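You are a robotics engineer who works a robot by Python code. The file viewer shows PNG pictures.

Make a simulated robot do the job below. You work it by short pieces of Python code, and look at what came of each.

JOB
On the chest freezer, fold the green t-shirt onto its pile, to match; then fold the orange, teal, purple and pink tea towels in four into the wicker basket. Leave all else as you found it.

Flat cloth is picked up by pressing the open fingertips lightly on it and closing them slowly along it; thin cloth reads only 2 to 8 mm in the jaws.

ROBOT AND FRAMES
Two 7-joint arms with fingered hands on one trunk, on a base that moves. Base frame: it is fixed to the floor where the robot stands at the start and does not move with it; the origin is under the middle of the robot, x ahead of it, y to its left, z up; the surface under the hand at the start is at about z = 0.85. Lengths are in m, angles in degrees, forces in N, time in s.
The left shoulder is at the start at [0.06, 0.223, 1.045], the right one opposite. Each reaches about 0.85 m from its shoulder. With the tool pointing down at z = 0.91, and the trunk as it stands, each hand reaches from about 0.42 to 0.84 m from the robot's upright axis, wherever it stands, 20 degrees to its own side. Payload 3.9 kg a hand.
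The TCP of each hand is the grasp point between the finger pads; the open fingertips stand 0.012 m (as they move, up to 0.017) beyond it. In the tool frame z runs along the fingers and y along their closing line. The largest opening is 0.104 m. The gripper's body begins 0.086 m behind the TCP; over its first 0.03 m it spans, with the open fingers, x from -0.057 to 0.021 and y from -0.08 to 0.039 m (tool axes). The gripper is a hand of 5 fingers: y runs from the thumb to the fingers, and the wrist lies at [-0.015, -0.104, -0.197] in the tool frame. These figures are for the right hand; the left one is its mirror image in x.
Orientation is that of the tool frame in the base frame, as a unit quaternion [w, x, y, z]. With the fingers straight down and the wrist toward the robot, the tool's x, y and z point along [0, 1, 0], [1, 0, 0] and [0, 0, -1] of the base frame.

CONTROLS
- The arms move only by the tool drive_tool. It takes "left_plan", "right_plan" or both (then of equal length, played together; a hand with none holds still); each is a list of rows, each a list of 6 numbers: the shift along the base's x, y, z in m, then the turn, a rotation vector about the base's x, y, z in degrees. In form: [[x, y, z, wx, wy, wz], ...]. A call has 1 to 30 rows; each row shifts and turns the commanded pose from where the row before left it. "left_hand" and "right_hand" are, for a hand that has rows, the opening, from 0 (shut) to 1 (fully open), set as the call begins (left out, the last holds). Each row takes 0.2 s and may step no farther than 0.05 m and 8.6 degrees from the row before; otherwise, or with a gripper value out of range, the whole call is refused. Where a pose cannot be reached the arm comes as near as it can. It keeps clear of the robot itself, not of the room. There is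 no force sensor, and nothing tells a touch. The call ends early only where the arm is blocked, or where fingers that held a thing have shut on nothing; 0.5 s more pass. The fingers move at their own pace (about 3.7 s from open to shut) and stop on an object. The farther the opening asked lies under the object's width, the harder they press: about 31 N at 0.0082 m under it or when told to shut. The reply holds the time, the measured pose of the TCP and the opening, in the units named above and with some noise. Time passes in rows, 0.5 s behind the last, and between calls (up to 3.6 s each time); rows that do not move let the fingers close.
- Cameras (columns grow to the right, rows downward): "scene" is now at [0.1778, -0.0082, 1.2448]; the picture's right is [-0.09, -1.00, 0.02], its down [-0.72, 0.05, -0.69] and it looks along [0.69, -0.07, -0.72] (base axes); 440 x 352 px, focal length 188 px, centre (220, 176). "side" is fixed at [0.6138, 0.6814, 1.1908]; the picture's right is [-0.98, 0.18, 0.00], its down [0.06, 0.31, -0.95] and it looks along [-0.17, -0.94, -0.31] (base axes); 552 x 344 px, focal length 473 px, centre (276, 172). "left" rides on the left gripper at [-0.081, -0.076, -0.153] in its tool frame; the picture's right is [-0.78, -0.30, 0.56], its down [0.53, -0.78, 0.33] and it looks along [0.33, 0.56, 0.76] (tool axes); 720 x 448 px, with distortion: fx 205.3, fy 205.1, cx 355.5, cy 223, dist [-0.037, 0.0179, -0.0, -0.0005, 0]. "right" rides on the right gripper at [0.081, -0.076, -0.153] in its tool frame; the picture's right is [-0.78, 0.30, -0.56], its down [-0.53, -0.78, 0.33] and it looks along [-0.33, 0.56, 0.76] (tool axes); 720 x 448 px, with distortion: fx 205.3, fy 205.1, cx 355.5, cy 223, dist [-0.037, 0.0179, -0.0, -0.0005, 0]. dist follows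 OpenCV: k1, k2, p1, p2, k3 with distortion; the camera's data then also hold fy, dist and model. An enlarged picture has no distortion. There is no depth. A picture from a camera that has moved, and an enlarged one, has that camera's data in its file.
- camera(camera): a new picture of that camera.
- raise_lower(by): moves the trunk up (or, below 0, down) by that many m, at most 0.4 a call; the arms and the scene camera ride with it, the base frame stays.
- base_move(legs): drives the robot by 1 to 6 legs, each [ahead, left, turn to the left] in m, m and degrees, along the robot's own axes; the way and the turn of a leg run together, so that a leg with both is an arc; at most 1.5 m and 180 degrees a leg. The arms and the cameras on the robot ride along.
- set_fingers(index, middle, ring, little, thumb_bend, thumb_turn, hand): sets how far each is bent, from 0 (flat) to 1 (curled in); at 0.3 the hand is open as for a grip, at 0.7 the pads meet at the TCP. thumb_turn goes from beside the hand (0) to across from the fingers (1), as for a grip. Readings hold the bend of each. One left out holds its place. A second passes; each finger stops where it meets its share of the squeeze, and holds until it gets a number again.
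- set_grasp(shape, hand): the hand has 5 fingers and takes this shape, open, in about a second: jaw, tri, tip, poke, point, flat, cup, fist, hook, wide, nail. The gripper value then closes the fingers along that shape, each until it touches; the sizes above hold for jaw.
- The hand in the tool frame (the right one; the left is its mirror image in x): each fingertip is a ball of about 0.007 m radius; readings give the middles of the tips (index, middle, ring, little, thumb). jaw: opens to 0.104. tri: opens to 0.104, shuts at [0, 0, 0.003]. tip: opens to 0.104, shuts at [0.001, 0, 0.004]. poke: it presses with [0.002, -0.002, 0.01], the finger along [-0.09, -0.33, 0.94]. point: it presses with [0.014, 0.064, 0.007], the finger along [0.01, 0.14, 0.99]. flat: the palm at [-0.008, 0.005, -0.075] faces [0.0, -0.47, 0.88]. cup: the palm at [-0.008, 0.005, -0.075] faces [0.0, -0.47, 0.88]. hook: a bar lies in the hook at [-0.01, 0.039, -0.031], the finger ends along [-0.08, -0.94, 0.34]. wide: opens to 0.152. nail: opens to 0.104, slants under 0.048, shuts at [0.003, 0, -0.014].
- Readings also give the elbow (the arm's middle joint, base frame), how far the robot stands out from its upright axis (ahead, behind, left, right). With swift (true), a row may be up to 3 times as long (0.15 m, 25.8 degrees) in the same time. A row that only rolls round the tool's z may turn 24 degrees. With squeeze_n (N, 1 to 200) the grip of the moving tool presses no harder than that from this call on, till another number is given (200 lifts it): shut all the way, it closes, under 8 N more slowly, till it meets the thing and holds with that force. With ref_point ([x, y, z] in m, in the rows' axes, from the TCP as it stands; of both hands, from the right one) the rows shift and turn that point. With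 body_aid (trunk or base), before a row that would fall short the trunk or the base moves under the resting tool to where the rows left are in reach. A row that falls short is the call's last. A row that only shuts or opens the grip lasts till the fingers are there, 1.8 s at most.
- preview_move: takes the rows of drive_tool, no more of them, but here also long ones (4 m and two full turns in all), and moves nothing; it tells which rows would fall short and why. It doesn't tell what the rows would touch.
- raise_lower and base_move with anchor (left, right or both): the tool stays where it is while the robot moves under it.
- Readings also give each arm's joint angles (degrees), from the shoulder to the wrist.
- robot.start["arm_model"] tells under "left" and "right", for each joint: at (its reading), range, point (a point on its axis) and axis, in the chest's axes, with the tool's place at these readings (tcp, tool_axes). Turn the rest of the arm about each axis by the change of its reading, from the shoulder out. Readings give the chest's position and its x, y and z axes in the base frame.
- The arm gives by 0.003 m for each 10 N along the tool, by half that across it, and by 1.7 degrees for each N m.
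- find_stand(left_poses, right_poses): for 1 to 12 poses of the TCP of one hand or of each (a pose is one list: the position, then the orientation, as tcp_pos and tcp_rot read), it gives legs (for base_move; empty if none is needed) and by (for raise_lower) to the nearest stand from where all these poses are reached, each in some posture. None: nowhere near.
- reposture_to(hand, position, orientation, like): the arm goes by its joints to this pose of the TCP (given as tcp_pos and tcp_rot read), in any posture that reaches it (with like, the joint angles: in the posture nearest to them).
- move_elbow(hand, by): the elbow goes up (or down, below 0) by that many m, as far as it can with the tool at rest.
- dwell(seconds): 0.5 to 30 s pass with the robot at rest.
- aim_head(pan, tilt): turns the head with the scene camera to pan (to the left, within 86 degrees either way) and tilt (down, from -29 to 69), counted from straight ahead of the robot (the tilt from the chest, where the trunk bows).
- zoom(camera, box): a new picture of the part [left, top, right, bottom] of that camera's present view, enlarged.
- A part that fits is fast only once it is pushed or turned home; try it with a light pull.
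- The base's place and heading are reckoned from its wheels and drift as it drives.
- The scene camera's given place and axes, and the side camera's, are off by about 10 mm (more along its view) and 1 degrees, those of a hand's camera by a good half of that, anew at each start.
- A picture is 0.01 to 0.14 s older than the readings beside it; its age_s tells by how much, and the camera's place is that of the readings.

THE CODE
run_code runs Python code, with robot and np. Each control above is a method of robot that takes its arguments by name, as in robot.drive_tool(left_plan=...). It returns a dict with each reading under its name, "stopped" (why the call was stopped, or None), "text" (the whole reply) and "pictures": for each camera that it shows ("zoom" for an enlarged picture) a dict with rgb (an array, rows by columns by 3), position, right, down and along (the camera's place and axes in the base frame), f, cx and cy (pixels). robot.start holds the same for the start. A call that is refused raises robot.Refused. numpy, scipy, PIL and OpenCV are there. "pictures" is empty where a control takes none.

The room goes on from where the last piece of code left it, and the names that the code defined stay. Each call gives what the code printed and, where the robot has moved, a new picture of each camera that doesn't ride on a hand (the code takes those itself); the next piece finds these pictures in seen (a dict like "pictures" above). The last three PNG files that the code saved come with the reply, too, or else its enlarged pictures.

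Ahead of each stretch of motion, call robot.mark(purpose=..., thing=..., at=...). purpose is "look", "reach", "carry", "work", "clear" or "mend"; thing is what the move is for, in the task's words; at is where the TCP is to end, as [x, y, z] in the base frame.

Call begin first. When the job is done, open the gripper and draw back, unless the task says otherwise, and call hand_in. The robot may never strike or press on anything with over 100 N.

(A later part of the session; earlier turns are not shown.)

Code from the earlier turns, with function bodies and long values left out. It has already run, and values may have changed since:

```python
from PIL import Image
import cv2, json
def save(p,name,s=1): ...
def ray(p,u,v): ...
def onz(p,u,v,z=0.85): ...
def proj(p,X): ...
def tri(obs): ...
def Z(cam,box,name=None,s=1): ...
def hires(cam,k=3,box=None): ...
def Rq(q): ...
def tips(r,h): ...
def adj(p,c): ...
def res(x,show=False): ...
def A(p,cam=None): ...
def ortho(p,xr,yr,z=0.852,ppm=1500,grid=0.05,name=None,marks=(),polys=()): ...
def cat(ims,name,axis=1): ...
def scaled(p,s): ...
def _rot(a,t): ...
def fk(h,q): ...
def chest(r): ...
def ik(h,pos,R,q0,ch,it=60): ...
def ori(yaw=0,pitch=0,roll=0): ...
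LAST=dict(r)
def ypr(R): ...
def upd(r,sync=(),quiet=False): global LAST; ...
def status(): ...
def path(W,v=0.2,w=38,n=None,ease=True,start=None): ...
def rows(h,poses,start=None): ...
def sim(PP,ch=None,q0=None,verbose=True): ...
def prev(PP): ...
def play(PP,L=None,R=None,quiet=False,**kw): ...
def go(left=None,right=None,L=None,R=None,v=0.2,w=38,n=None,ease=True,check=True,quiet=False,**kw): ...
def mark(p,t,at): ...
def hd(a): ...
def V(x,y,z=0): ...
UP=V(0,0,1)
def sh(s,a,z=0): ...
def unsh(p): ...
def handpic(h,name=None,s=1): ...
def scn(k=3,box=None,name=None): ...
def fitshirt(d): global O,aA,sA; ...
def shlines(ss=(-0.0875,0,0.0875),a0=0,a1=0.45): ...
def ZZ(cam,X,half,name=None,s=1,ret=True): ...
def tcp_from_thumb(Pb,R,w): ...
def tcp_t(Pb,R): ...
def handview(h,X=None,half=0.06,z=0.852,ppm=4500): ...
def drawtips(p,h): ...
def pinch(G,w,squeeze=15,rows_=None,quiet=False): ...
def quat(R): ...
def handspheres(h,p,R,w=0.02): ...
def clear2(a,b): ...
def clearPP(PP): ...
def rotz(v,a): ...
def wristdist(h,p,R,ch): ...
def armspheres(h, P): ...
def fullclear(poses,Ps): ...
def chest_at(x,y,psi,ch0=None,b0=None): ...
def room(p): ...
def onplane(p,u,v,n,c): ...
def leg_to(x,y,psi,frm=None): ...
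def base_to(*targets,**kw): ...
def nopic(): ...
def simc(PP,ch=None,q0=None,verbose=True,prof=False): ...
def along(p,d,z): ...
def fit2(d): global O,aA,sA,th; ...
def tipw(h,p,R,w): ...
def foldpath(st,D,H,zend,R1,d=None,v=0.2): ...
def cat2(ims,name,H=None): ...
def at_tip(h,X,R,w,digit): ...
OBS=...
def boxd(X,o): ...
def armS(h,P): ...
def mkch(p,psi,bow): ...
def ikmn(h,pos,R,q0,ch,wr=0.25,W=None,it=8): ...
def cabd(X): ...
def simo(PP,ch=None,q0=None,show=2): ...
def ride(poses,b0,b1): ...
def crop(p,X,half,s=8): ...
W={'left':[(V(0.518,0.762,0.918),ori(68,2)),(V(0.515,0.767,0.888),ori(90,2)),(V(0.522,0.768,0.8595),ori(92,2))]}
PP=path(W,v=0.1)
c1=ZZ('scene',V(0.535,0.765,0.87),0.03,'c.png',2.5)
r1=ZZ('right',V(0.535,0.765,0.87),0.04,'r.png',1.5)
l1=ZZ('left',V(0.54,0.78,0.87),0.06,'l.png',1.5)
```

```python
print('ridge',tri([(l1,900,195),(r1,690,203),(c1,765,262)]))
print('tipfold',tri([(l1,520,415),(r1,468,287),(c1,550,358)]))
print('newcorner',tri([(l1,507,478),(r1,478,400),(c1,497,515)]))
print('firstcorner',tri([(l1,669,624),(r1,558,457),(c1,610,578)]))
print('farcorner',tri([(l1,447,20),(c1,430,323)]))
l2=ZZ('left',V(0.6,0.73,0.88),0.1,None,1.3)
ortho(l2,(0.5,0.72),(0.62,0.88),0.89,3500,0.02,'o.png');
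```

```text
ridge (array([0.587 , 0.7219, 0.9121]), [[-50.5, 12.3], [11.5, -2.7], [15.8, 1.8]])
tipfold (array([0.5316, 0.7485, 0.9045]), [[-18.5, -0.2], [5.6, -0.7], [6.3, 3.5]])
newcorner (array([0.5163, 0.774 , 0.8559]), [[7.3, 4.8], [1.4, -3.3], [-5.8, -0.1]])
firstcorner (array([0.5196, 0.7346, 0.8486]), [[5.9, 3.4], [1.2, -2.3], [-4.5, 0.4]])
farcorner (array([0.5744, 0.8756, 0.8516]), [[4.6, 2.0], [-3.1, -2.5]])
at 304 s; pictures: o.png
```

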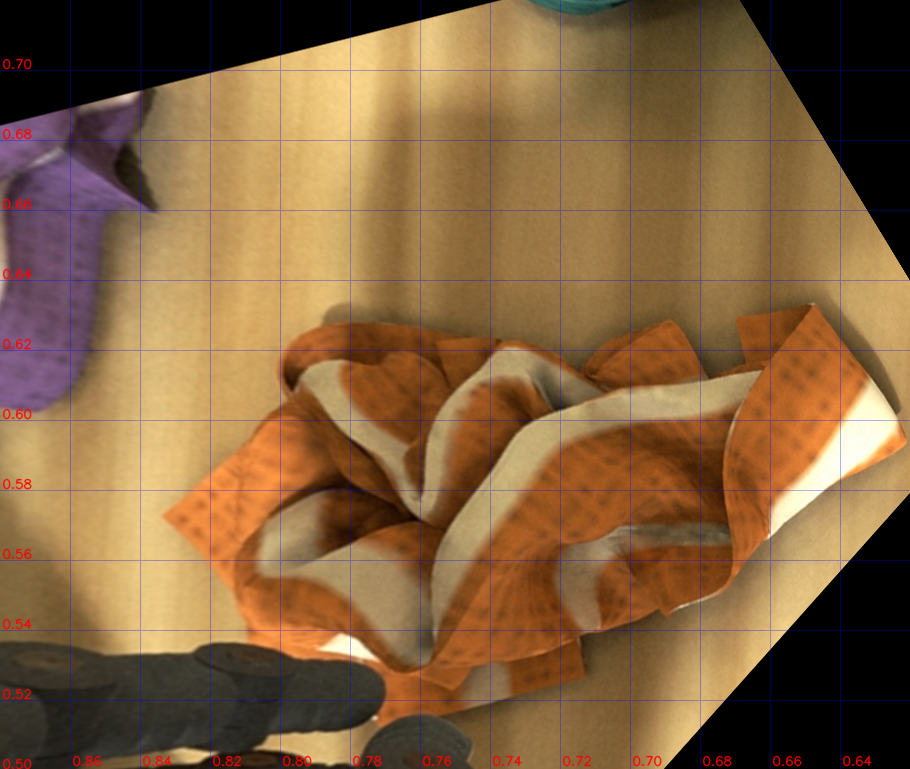

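```python
l1=ZZ('left',V(0.575,0.86,0.853),0.04,None,1.2)
cat2([l1,ortho(l1,(0.53,0.63),(0.81,0.91),0.852,5400,0.02)],'l.png')
```

```text
at 304 s; pictures: l.png
```

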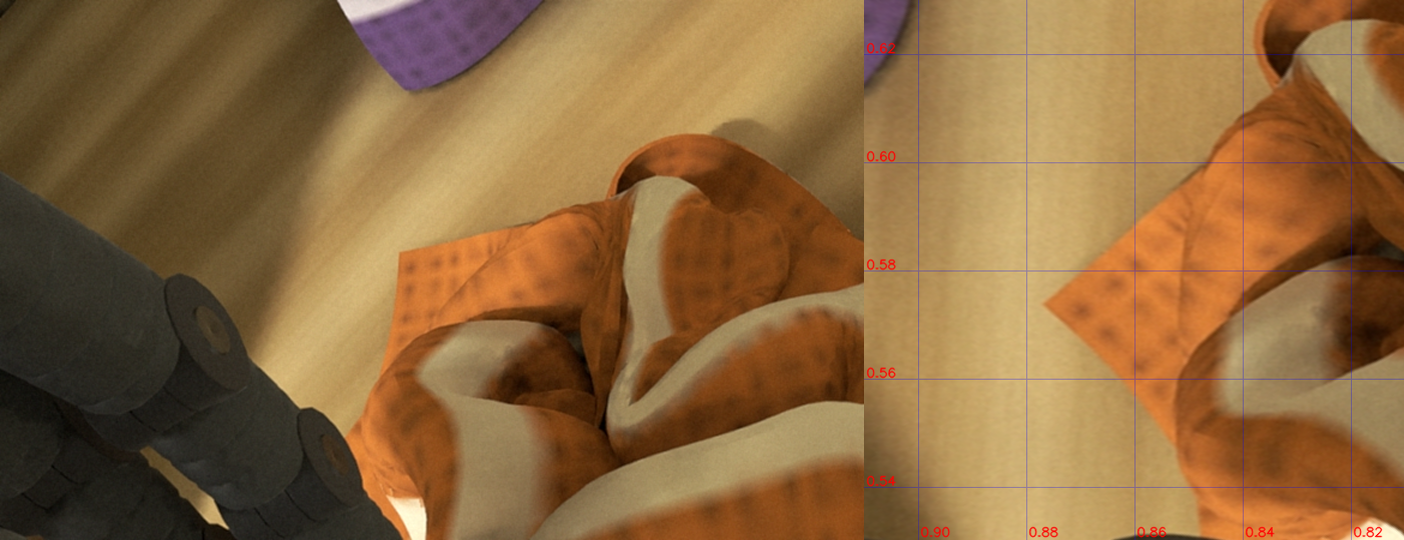

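```python
mark('mend','orange tea towel corner',(0.575,0.862,0.86))
W={'left':[(V(0.562,0.83,0.955),ori(86,4)),(V(0.575,0.87,0.915),ori(90,2)),(V(0.5755,0.863,0.8605),ori(90,1))]}
PP=path(W,v=0.13);simo(PP,show=4)
c,r_=handspheres('left',*PP['left'][-1]);print('hand-rack',boxd(np.c_[c,r_],OBS['rack']).min())
play(PP,L=0.35)
l1=ZZ('left',V(0.575,0.86,0.858),0.05,None,1)
pinch({'left':-hd(90)*0.012},0.036,squeeze=25)
l2=ZZ('left',V(0.575,0.85,0.858),0.05,None,1);cat2([l1,l2],'l.png',600)
cat2([ZZ('scene',V(0.57,0.85,0.87),0.03,None,1.5),ZZ('right',V(0.57,0.85,0.87),0.05)],'c.png',600)
```

```text
3 c0.468  | l e0.000 wd0.536 m28(j6) elb[0.21 0.67 1.13] rack 0.115 hb1.002
7 c0.467  | l e0.000 wd0.616 m19(j4) elb[0.29 0.63 1.11] rack 0.072 hb1.083
10 c0.468  | l e0.000 wd0.613 m21(j4) elb[0.29 0.63 1.09] rack 0.074 hb1.071
hand-rack 0.06529739024052163
INFO: ["left joints allow a turn about the tool's z of: [80.0, -10.0]"]
L [0.5752 0.8614 0.8628] err mm [-0.3 -1.6  2.3] ypr [89.9  1.1 -0.2] w 0.0362 tipz [0.8521 0.8525 0.8532] q [106, 52, -114, 37, 70, -72, 79]
R [0.5886 0.1164 1.1299] err mm [-1.4 -3.6 -0.1] ypr [14.8 15.3 40.1] w 0.0415 tipz [1.1308 1.1204 1.1135] q [92, 40, -48, 102, 79, -65, 55]
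t 306.7 base [0.0329, 0.1505, 2.5] chest [0.0478, 0.1538, 1.0736] bow 8.3
INFO: ["left joints allow a turn about the tool's z of: [90.0, -10.0]"]
L [0.5761 0.8478 0.8637] err mm [ 0.6 -3.2  3.2] ypr [89.8  1.1 -0.3] w 0.0 tipz [0.8531 0.8529 0.8526] q [107, 53, -114, 42, 68, -74, 82]
R [0.5888 0.1157 1.1298] err mm [-1.2 -4.3 -0.2] ypr [14.8 15.3 40.1] w 0.0415 tipz [1.1307 1.1203 1.1134] q [92, 40, -48, 102, 79, -65, 55]
t 309.1 base [0.0329, 0.1504, 2.5] chest [0.0478, 0.1531, 1.0735] bow 8.4
at 310 s; pictures: scene, side, l.png, c.png
```

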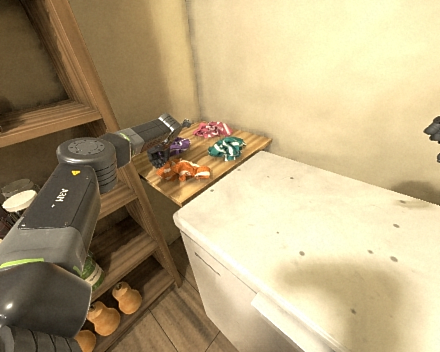

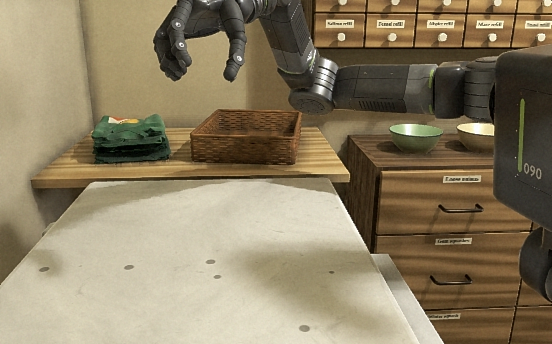

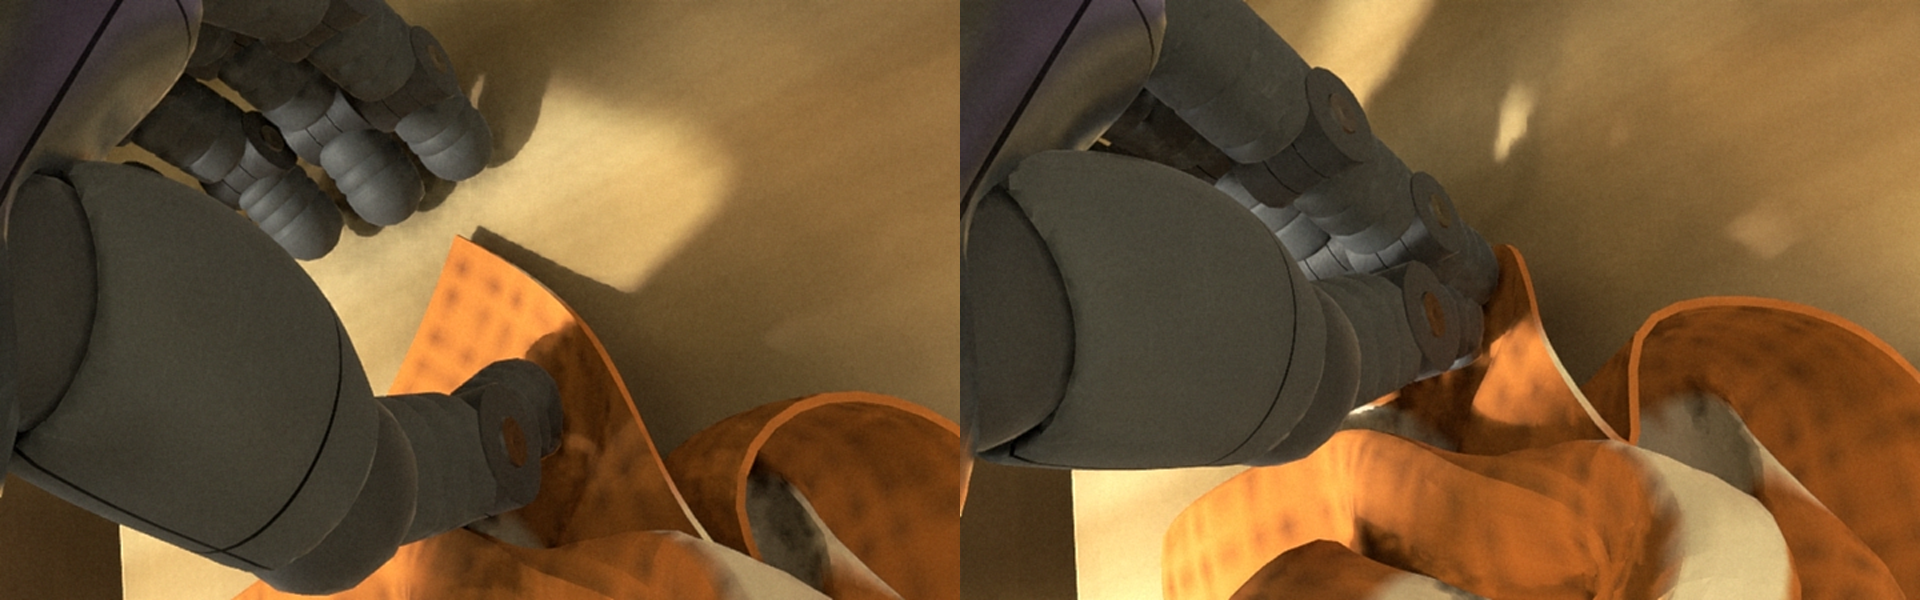

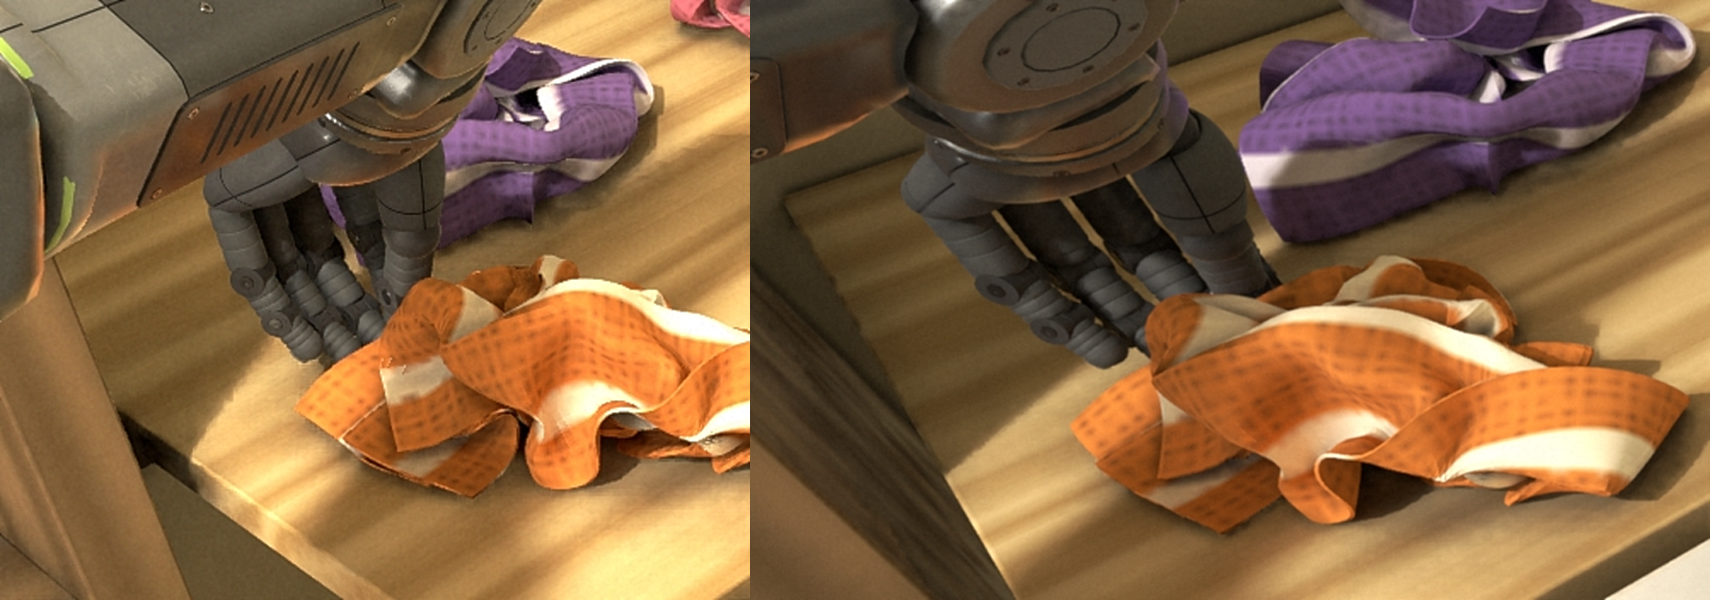

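```python
print(LAST['left_bend'],LAST['left_fingertips'])
go(left=[(V(0.577,0.848,0.895),ori(90,1))],v=0.1)
l1=ZZ('left',V(0.575,0.85,0.875),0.05,None,1)
cat2([l1,ZZ('right',V(0.57,0.85,0.88),0.05)],'c.png',600)
```

```text
[0.7, 0.72, 0.72, 0.72, 0.7, 1.0] [[-0.0062, 0.0021, 0.0037], [0.0109, -0.0012, 0.0037], [0.0277, 0.0, 0.0002], [0.043, 0.0019, -0.012], [0.0014, -0.0062, 0.004]]
INFO: ["left joints allow a turn about the tool's z of: [90.0, -10.0]"]
L [0.5772 0.8469 0.8942] err mm [ 0.2 -1.1 -0.8] ypr [89.9  1.1  0. ] w 0.0 tipz [0.8839 0.8835 0.8844] q [110, 53, -113, 42, 67, -78, 80]
R [0.5893 0.1172 1.1298] err mm [-0.7 -2.8 -0.2] ypr [14.7 15.1 40. ] w 0.0415 tipz [1.1306 1.1202 1.1135] q [92, 40, -48, 102, 79, -65, 55]
t 310.7 base [0.0329, 0.1505, 2.5] chest [0.0488, 0.1547, 1.0734] bow 8.4
at 311 s; pictures: scene, side, c.png
```

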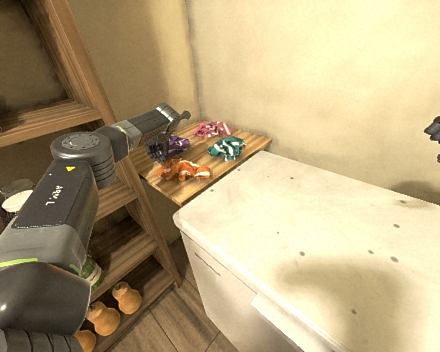

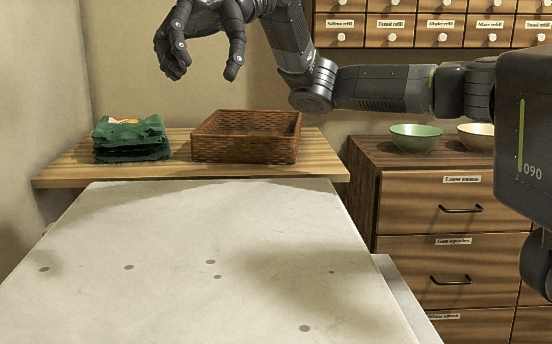

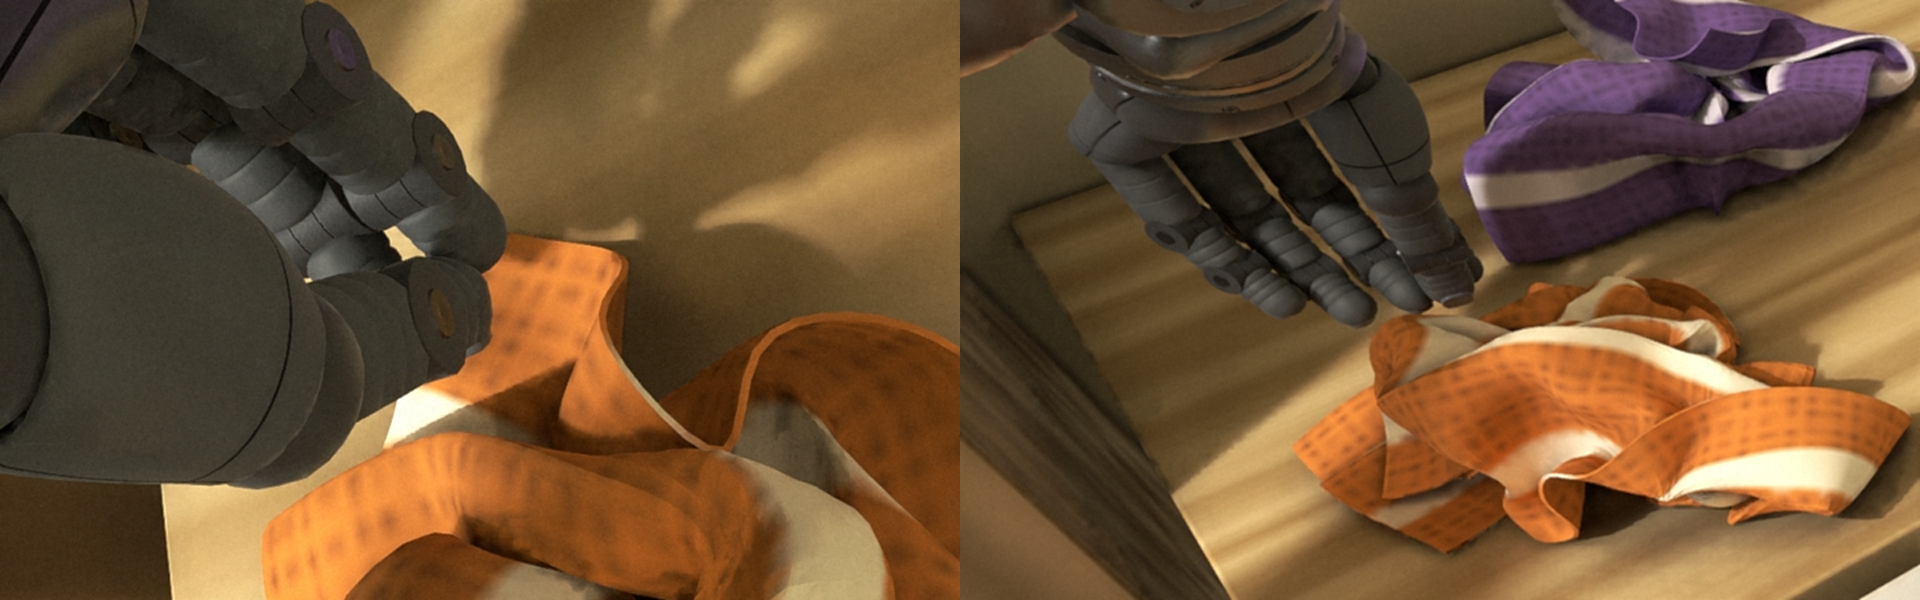

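```python
l1=ZZ('left',V(0.595,0.845,0.865),0.045,'l.png',1.5)
for n,(u,v) in dict(a=(540,300)).items(): pass
print(l1['position'])
ortho(l1,(0.55,0.66),(0.78,0.9),0.87,6000,0.02,'o.png');
```

```text
[0.6551 0.7703 1.0442]
at 311 s; pictures: l.png, o.png
```

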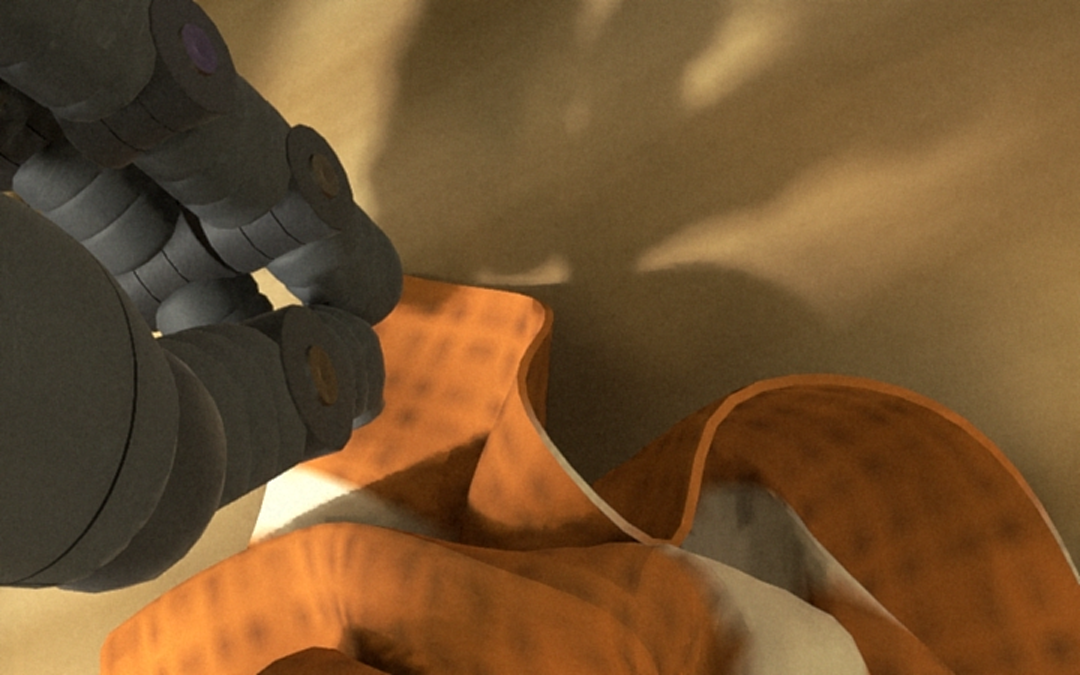

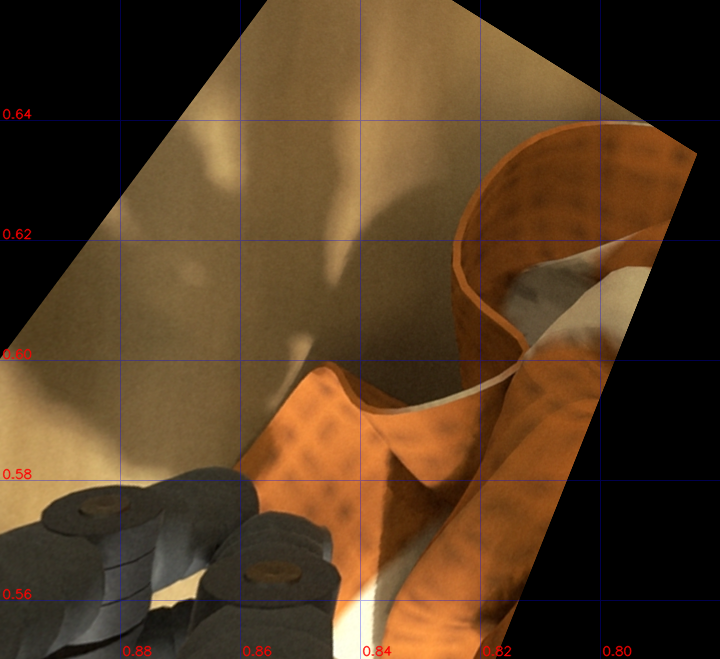

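```python
r1=ZZ('right',V(0.62,0.8,0.88),0.03,None,1.5);c1=ZZ('scene',V(0.62,0.8,0.88),0.03,None,2)
def epi(p,uv,qs,zs=np.arange(0.85,0.931,0.01)):
    out=[]
    for q_ in qs:
        im=np.ascontiguousarray(q_['rgb'],np.uint8).copy()
        for k,(u,v) in enumerate(uv):
            for z in zs:
                x=proj(q_,onz(p,u,v,z));cv2.circle(im,(int(x[0]),int(x[1])),3,[(0,0,255),(255,0,255),(0,160,0)][k%3],-1)
                cv2.putText(im,'%d'%round((z-0.85)*100),(int(x[0])+4,int(x[1])),0,.4,(0,0,0),1,cv2.LINE_AA)
        out.append(im)
    return out
cat2(epi(l1,[(820,380),(1040,505)],[r1,c1]),'c.png',700)
```

```text
at 311 s; pictures: c.png
```

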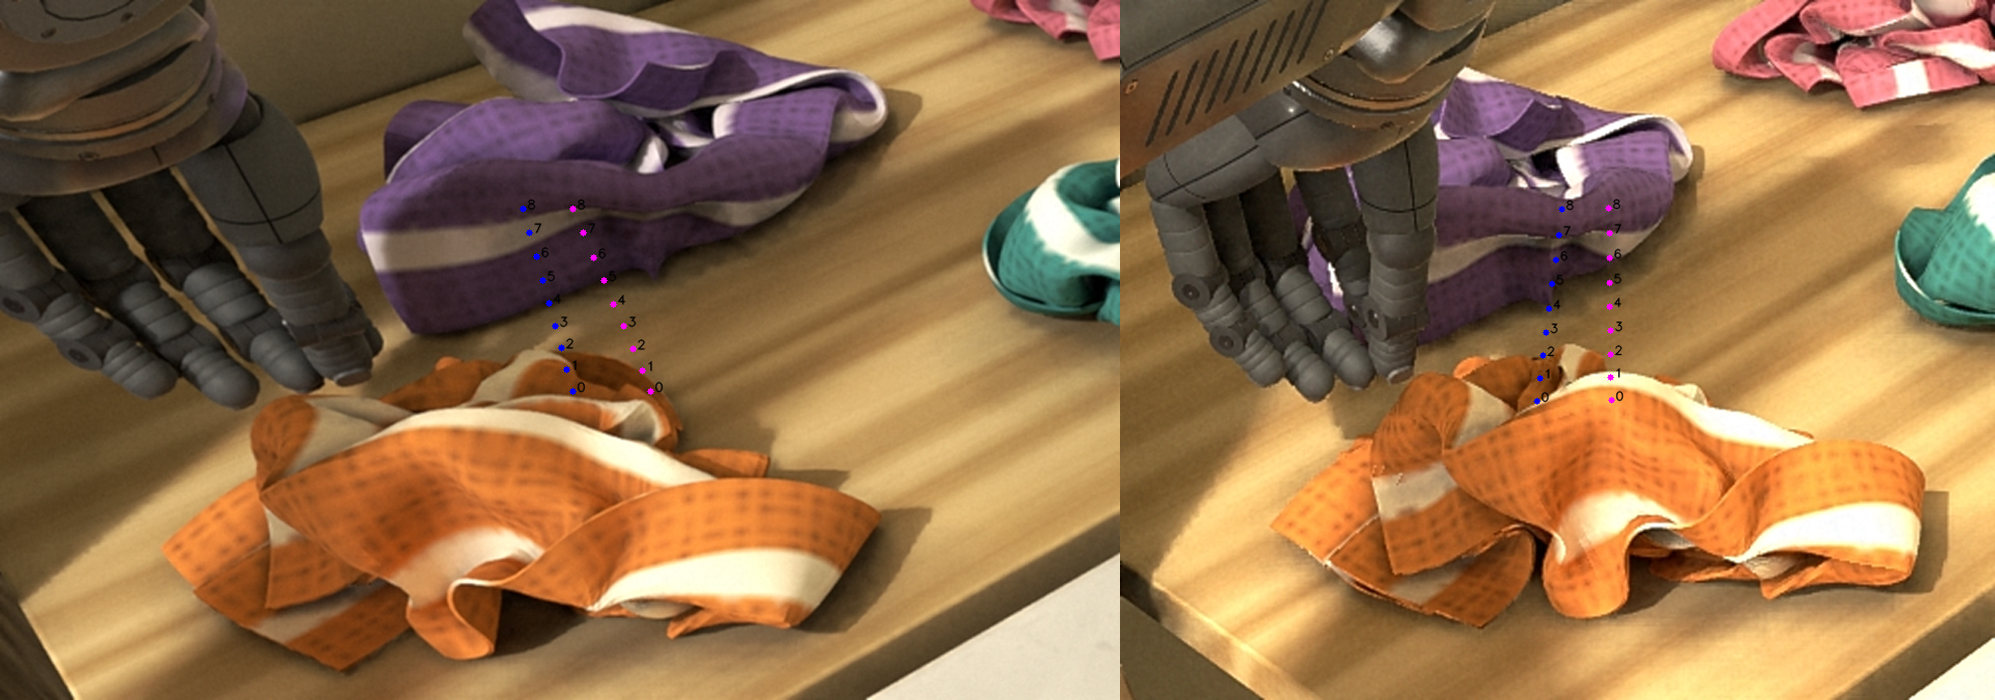

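```python
mark('mend','orange tea towel',(0.592,0.724,0.886))
W={'left':[(V(0.58,0.84,0.94),ori(86,2)),(V(0.59,0.745,0.95),ori(50,2)),(V(0.592,0.725,0.92),ori(40,2)),(V(0.592,0.724,0.885),ori(40,2))]}
PP=path(W,v=0.15);simo(PP,show=6)
play(PP,L=0.5,quiet=True)
l1=ZZ('left',V(0.592,0.724,0.885),0.06,None,1)
pinch({'left':V(0,0,0)},0.05,squeeze=25)
print(LAST['left_bend'])
l2=ZZ('left',V(0.592,0.724,0.885),0.06,None,1);cat2([l1,l2],'l.png',600)
ZZ('right',V(0.59,0.72,0.89),0.06,'r.png');
```

```text
5 c0.477  | l e0.000 wd0.536 m35(j3) elb[0.21 0.67 1.12] rack 0.113 hb1.009
9 c0.453  | l e0.000 wd0.508 m34(j3) elb[0.2  0.68 1.1 ] rack 0.115 hb0.975
INFO: ["left joints allow a turn about the tool's z of: [90.0, -90.0]"]
INFO: ["left joints allow a turn about the tool's z of: [90.0, -90.0]"]
L [0.5917 0.7226 0.8847] err mm [-0.3 -1.4 -0.3] ypr [40.1  1.9 -0.1] w 0.0 tipz [0.8725 0.8724 0.8738] q [117, 69, -114, 81, 65, -60, 58]
R [0.589  0.117  1.1298] err mm [-1.  -3.  -0.2] ypr [14.8 15.3 40.1] w 0.0415 tipz [1.1307 1.1203 1.1134] q [92, 40, -48, 102, 79, -65, 55]
t 318.1 base [0.0329, 0.1504, 2.5] chest [0.048, 0.1543, 1.0736] bow 8.4
[0.67, 0.71, 0.72, 0.72, 0.7, 1.0]
at 319 s; pictures: scene, side, l.png, r.png
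```

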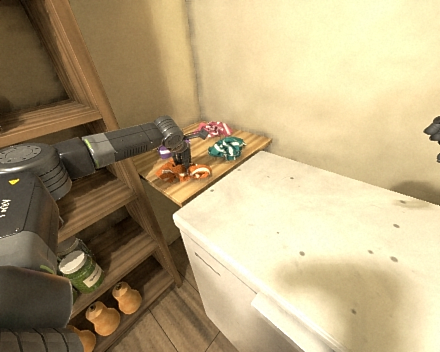

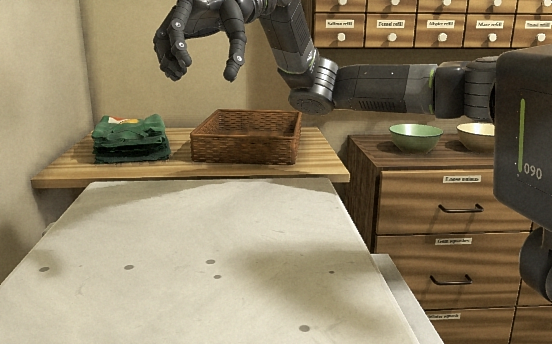

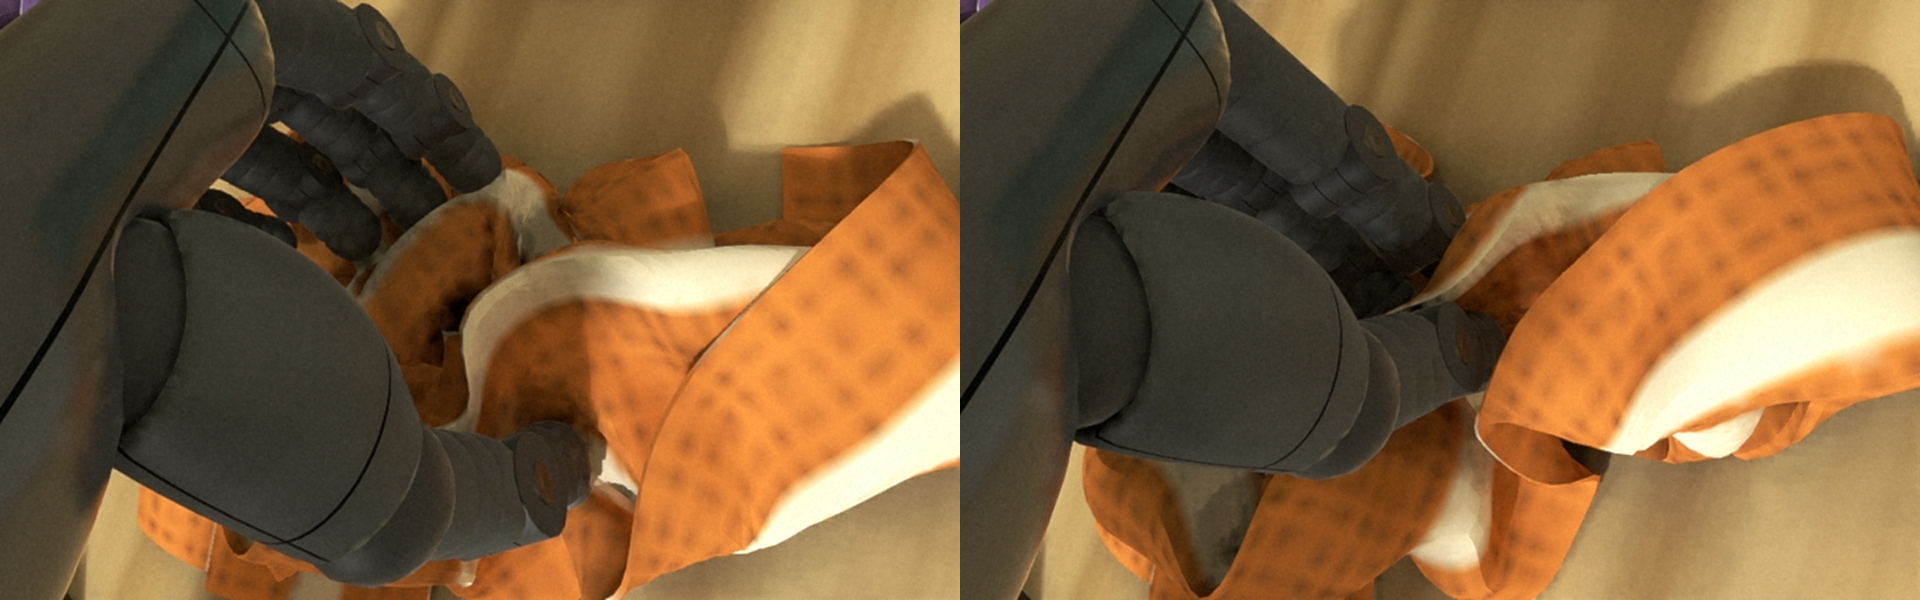

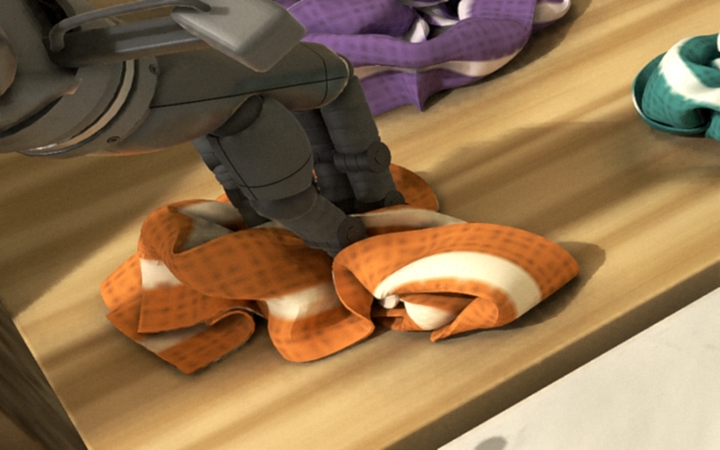

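```python
W={'left':[(V(0.595,0.70,1.0),ori(36,10)),(V(0.61,0.58,1.2),ori(15,30)),(V(0.62,0.36,1.36),ori(-10,45))]}
PP=path(W,v=0.22);simo(PP,show=4)
mark('carry','orange tea towel to the freezer',(0.62,0.36,1.36))
play(PP);print(LAST['left_elbow'])
upd(robot.aim_head(pan=12,tilt=14),quiet=True)
cat2([ZZ('scene',V(0.62,0.36,1.15),0.27,None,2),ZZ('right',V(0.62,0.36,1.13),0.2,None,1.3)],'c.png',700)
```

```text
3 c0.402  | l e0.000 wd0.479 m38(j3) elb[0.18 0.68 1.13] rack 0.116 hb0.948
7 c0.360  | l e0.000 wd0.461 m30(j1) elb[0.18 0.67 1.17] rack 0.126 hb0.902
11 c0.313  | l e0.000 wd0.472 m26(j1) elb[0.21 0.64 1.21] rack 0.154 hb0.861
15 c0.249  | l e0.000 wd0.492 m25(j1) elb[0.24 0.59 1.25] rack 0.199 hb0.812
INFO: ["left joints allow a turn about the tool's z of: [90.0, -120.0]"]
L [0.6192 0.3588 1.3594] err mm [-0.8 -1.2 -0.6] ypr [-10.3  45.2   0.3] w 0.0 tipz [1.3522 1.3513 1.3418] q [146, 43, -91, 86, 75, -56, 42]
R [0.5891 0.1162 1.1297] err mm [-0.9 -3.8 -0.3] ypr [14.8 15.3 40.1] w 0.0415 tipz [1.1306 1.1202 1.1133] q [92, 40, -48, 102, 79, -65, 55]
t 324.0 base [0.0329, 0.1504, 2.5] chest [0.0483, 0.1535, 1.0736] bow 8.4
[0.238, 0.594, 1.255]
at 326 s; pictures: scene, side, c.png
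```

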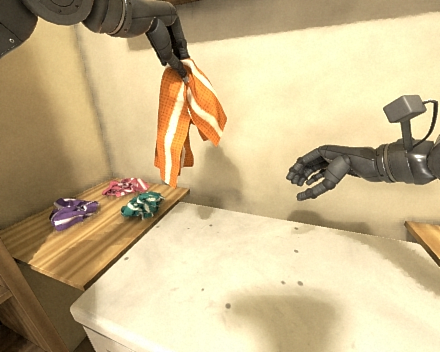

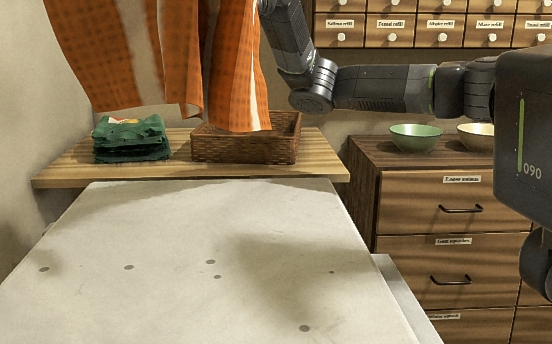

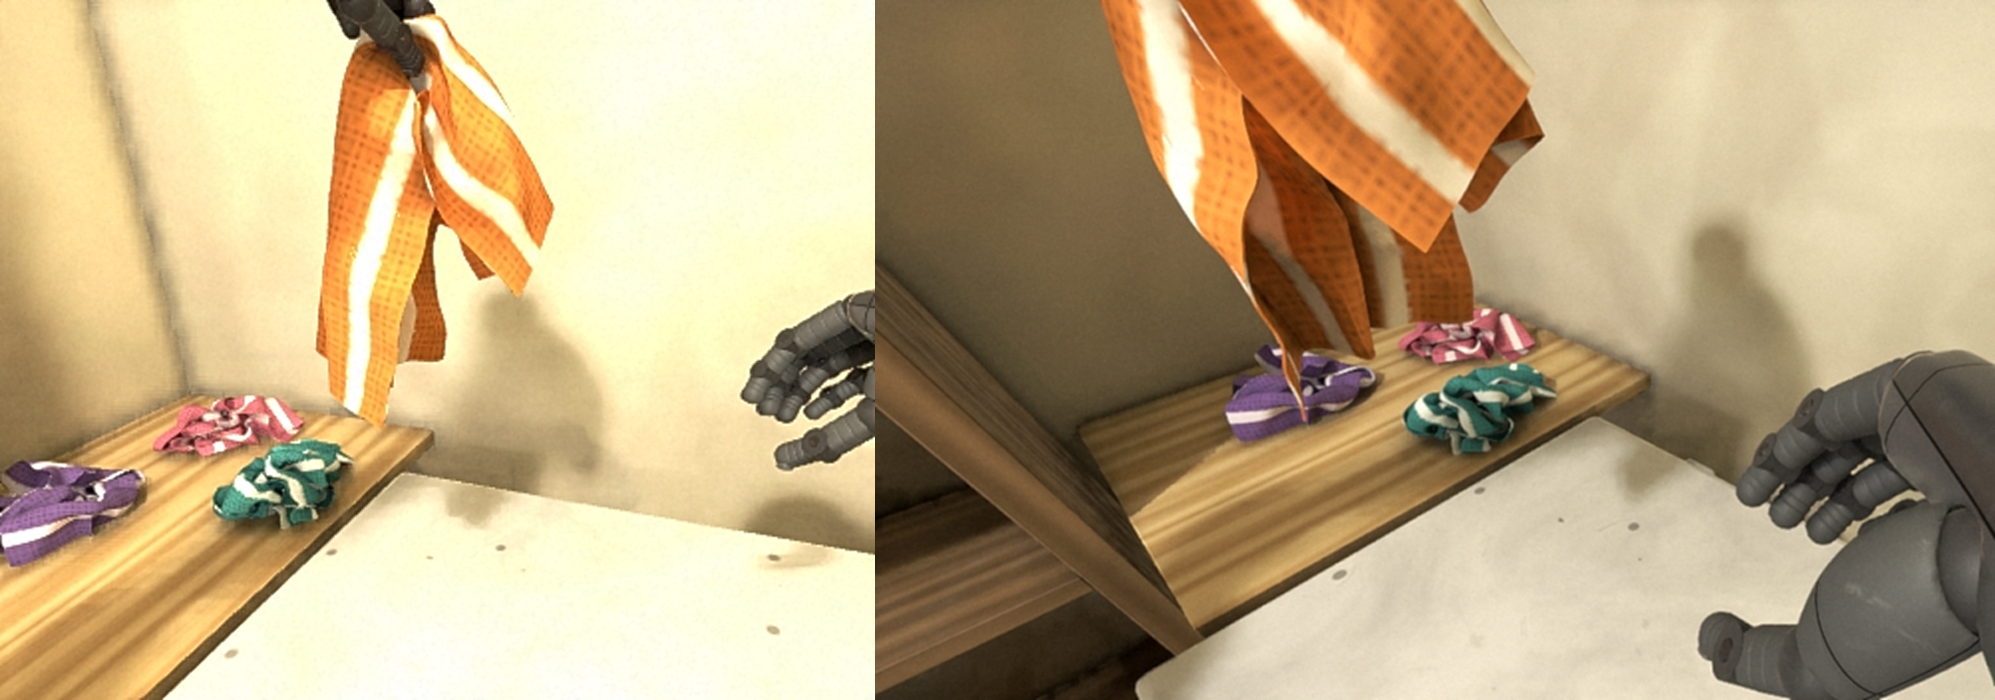

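```python
c1=ZZ('scene',V(0.62,0.35,1.23),0.17,'c.png',2.5);r1=ZZ('right',V(0.62,0.35,1.2),0.13,'r.png',1.6);l1=handpic('left');save(l1,'l.png')
```

```text
at 329 s; pictures: c.png, r.png, l.png
```

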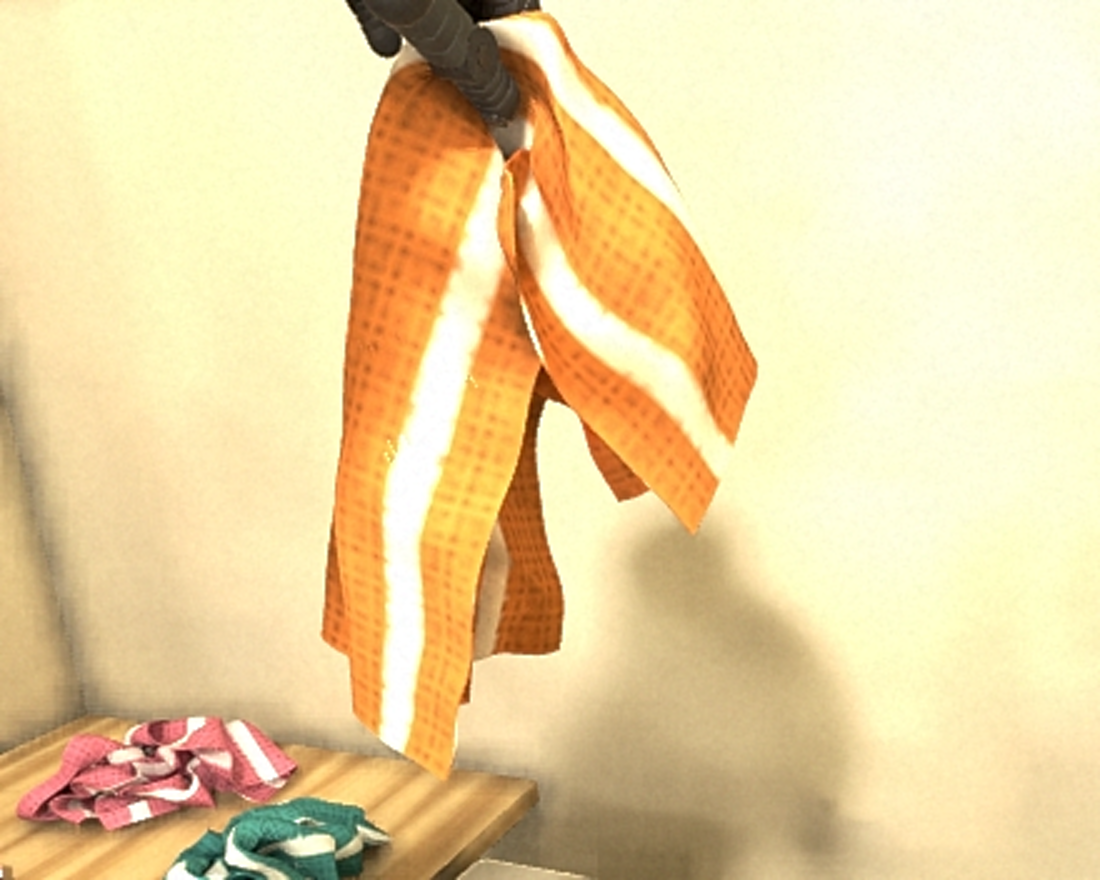

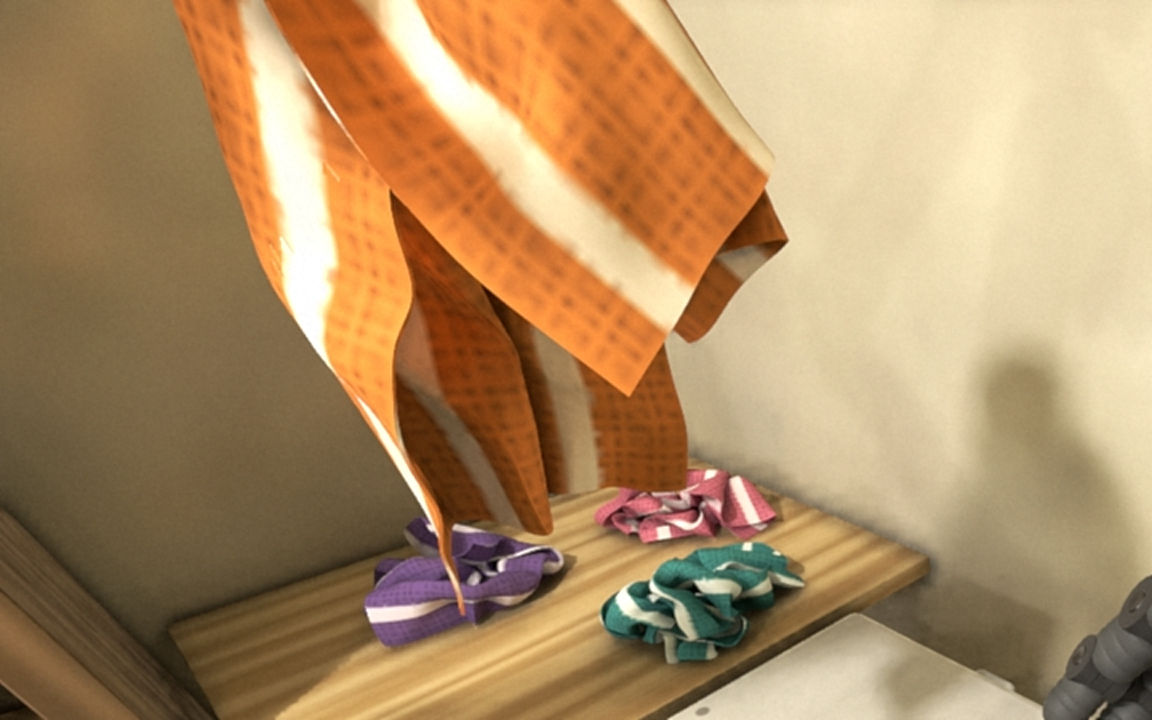

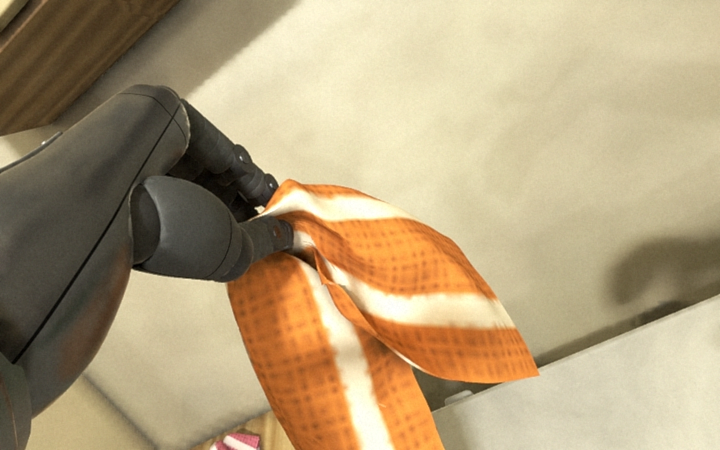

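```python
cA,e=tri([(c1,695,533),(r1,630,395),(l1,538,375)]);print('A',cA,e)
a1,e=tri([(c1,718,481),(r1,669,332),(l1,516,329)]);print('A stripe1',a1,e,np.linalg.norm(a1-cA))
a2,e=tri([(c1,735,443),(r1,695,287),(l1,498,300)]);print('A stripe2',a2,e,np.linalg.norm(a2-a1))
a3,e=tri([(c1,757,368),(r1,766,177)]);print('A stripe3',a3,e,np.linalg.norm(a3-a2))
cB,e=tri([(c1,445,780),(r1,464,614)]);print('B',cB,e)
cD,e=tri([(c1,560,650),(r1,687,490)]);print('D',cD,e)
cC,e=tri([(c1,619,501),(r1,675,330)]);print('C',cC,e)
cat2(epi(c1,[(612,450),(580,415)],[r1,scaled(l1,1.6)],zs=np.arange(1.2,1.26,0.005)),'c.png',700)
```

```text
A [0.6088 0.2921 1.2008] [[-4.1, -2.7], [3.8, 1.9], [2.5, 0.4]]
A stripe1 [0.6242 0.2859 1.2171] [[-2.0, -2.0], [1.7, 2.4], [0.9, -0.2]] 0.02326746752025368
A stripe2 [0.6357 0.2825 1.2288] [[-3.7, -0.4], [1.9, 0.8], [1.6, -1.0]] 0.016777468485575292
A stripe3 [0.6691 0.2795 1.2541] [[0.1, -3.6], [0.6, 5.3]] 0.04198867547763366
B [0.5562 0.3784 1.1138] [[-0.7, -2.1], [0.7, 2.1]]
D [0.6616 0.3721 1.1285] [[-0.2, -0.9], [0.2, 0.9]]
C [0.6587 0.3381 1.202 ] [[-0.8, -6.8], [1.7, 8.1]]
at 329 s; pictures: none, as the robot has not moved
```

```python
s1=ZZ('side',V(0.58,0.39,1.14),0.05,None,1.6);c2=ZZ('scene',cB+UP*0.02,0.04,None,1.6);r2=ZZ('right',cB+UP*0.02,0.045,None,1.2)
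def dots(p,Xs):
    im=np.ascontiguousarray(p['rgb'],np.uint8).copy()
    for X in Xs:
        u,v=proj(p,X);cv2.circle(im,(int(u),int(v)),5,(0,0,255),1,cv2.LINE_AA)
    return im
cat2([dots(q_,[cB]) for q_ in (s1,c2,r2)],'d.png',550)
print([q_['rgb'].shape for q_ in (s1,c2,r2)])
```

```text
[(550, 883, 3), (563, 704, 3), (540, 864, 3)]
at 329 s; pictures: none, as the robot has not moved
```

```python
import os,time
print(os.getcwd(),[(f,round(time.time()-os.path.getmtime(f)),os.path.getsize(f)) for f in sorted(os.listdir('.')) if f.endswith('.png') and len(f)<9], len(os.listdir('.')))
cat2([dots(q_,[cB]) for q_ in (s1,c2)],'d.png',550)
Image.fromarray(dots(r2,[cB])).save('e.png')
```

```text
/workdir/runs/start0 [('a.png', 538, 1392097), ('b.png', 537, 1356463), ('c.png', 65, 1760783), ('c2.png', 1426, 1610380), ('c3.png', 815, 1640360), ('d.png', 10, 1581629), ('h.png', 730, 886656), ('l.png', 76, 443716), ('left.png', 7968, 897238), ('o.png', 229, 413908), ('r.png', 77, 862968), ('s.png', 837, 767825), ('s0.png', 947, 1019000), ('side.png', 3321, 1024781), ('t.png', 793, 1824261), ('z.png', 559, 69)] 26
at 329 s; pictures: d.png, e.png
```

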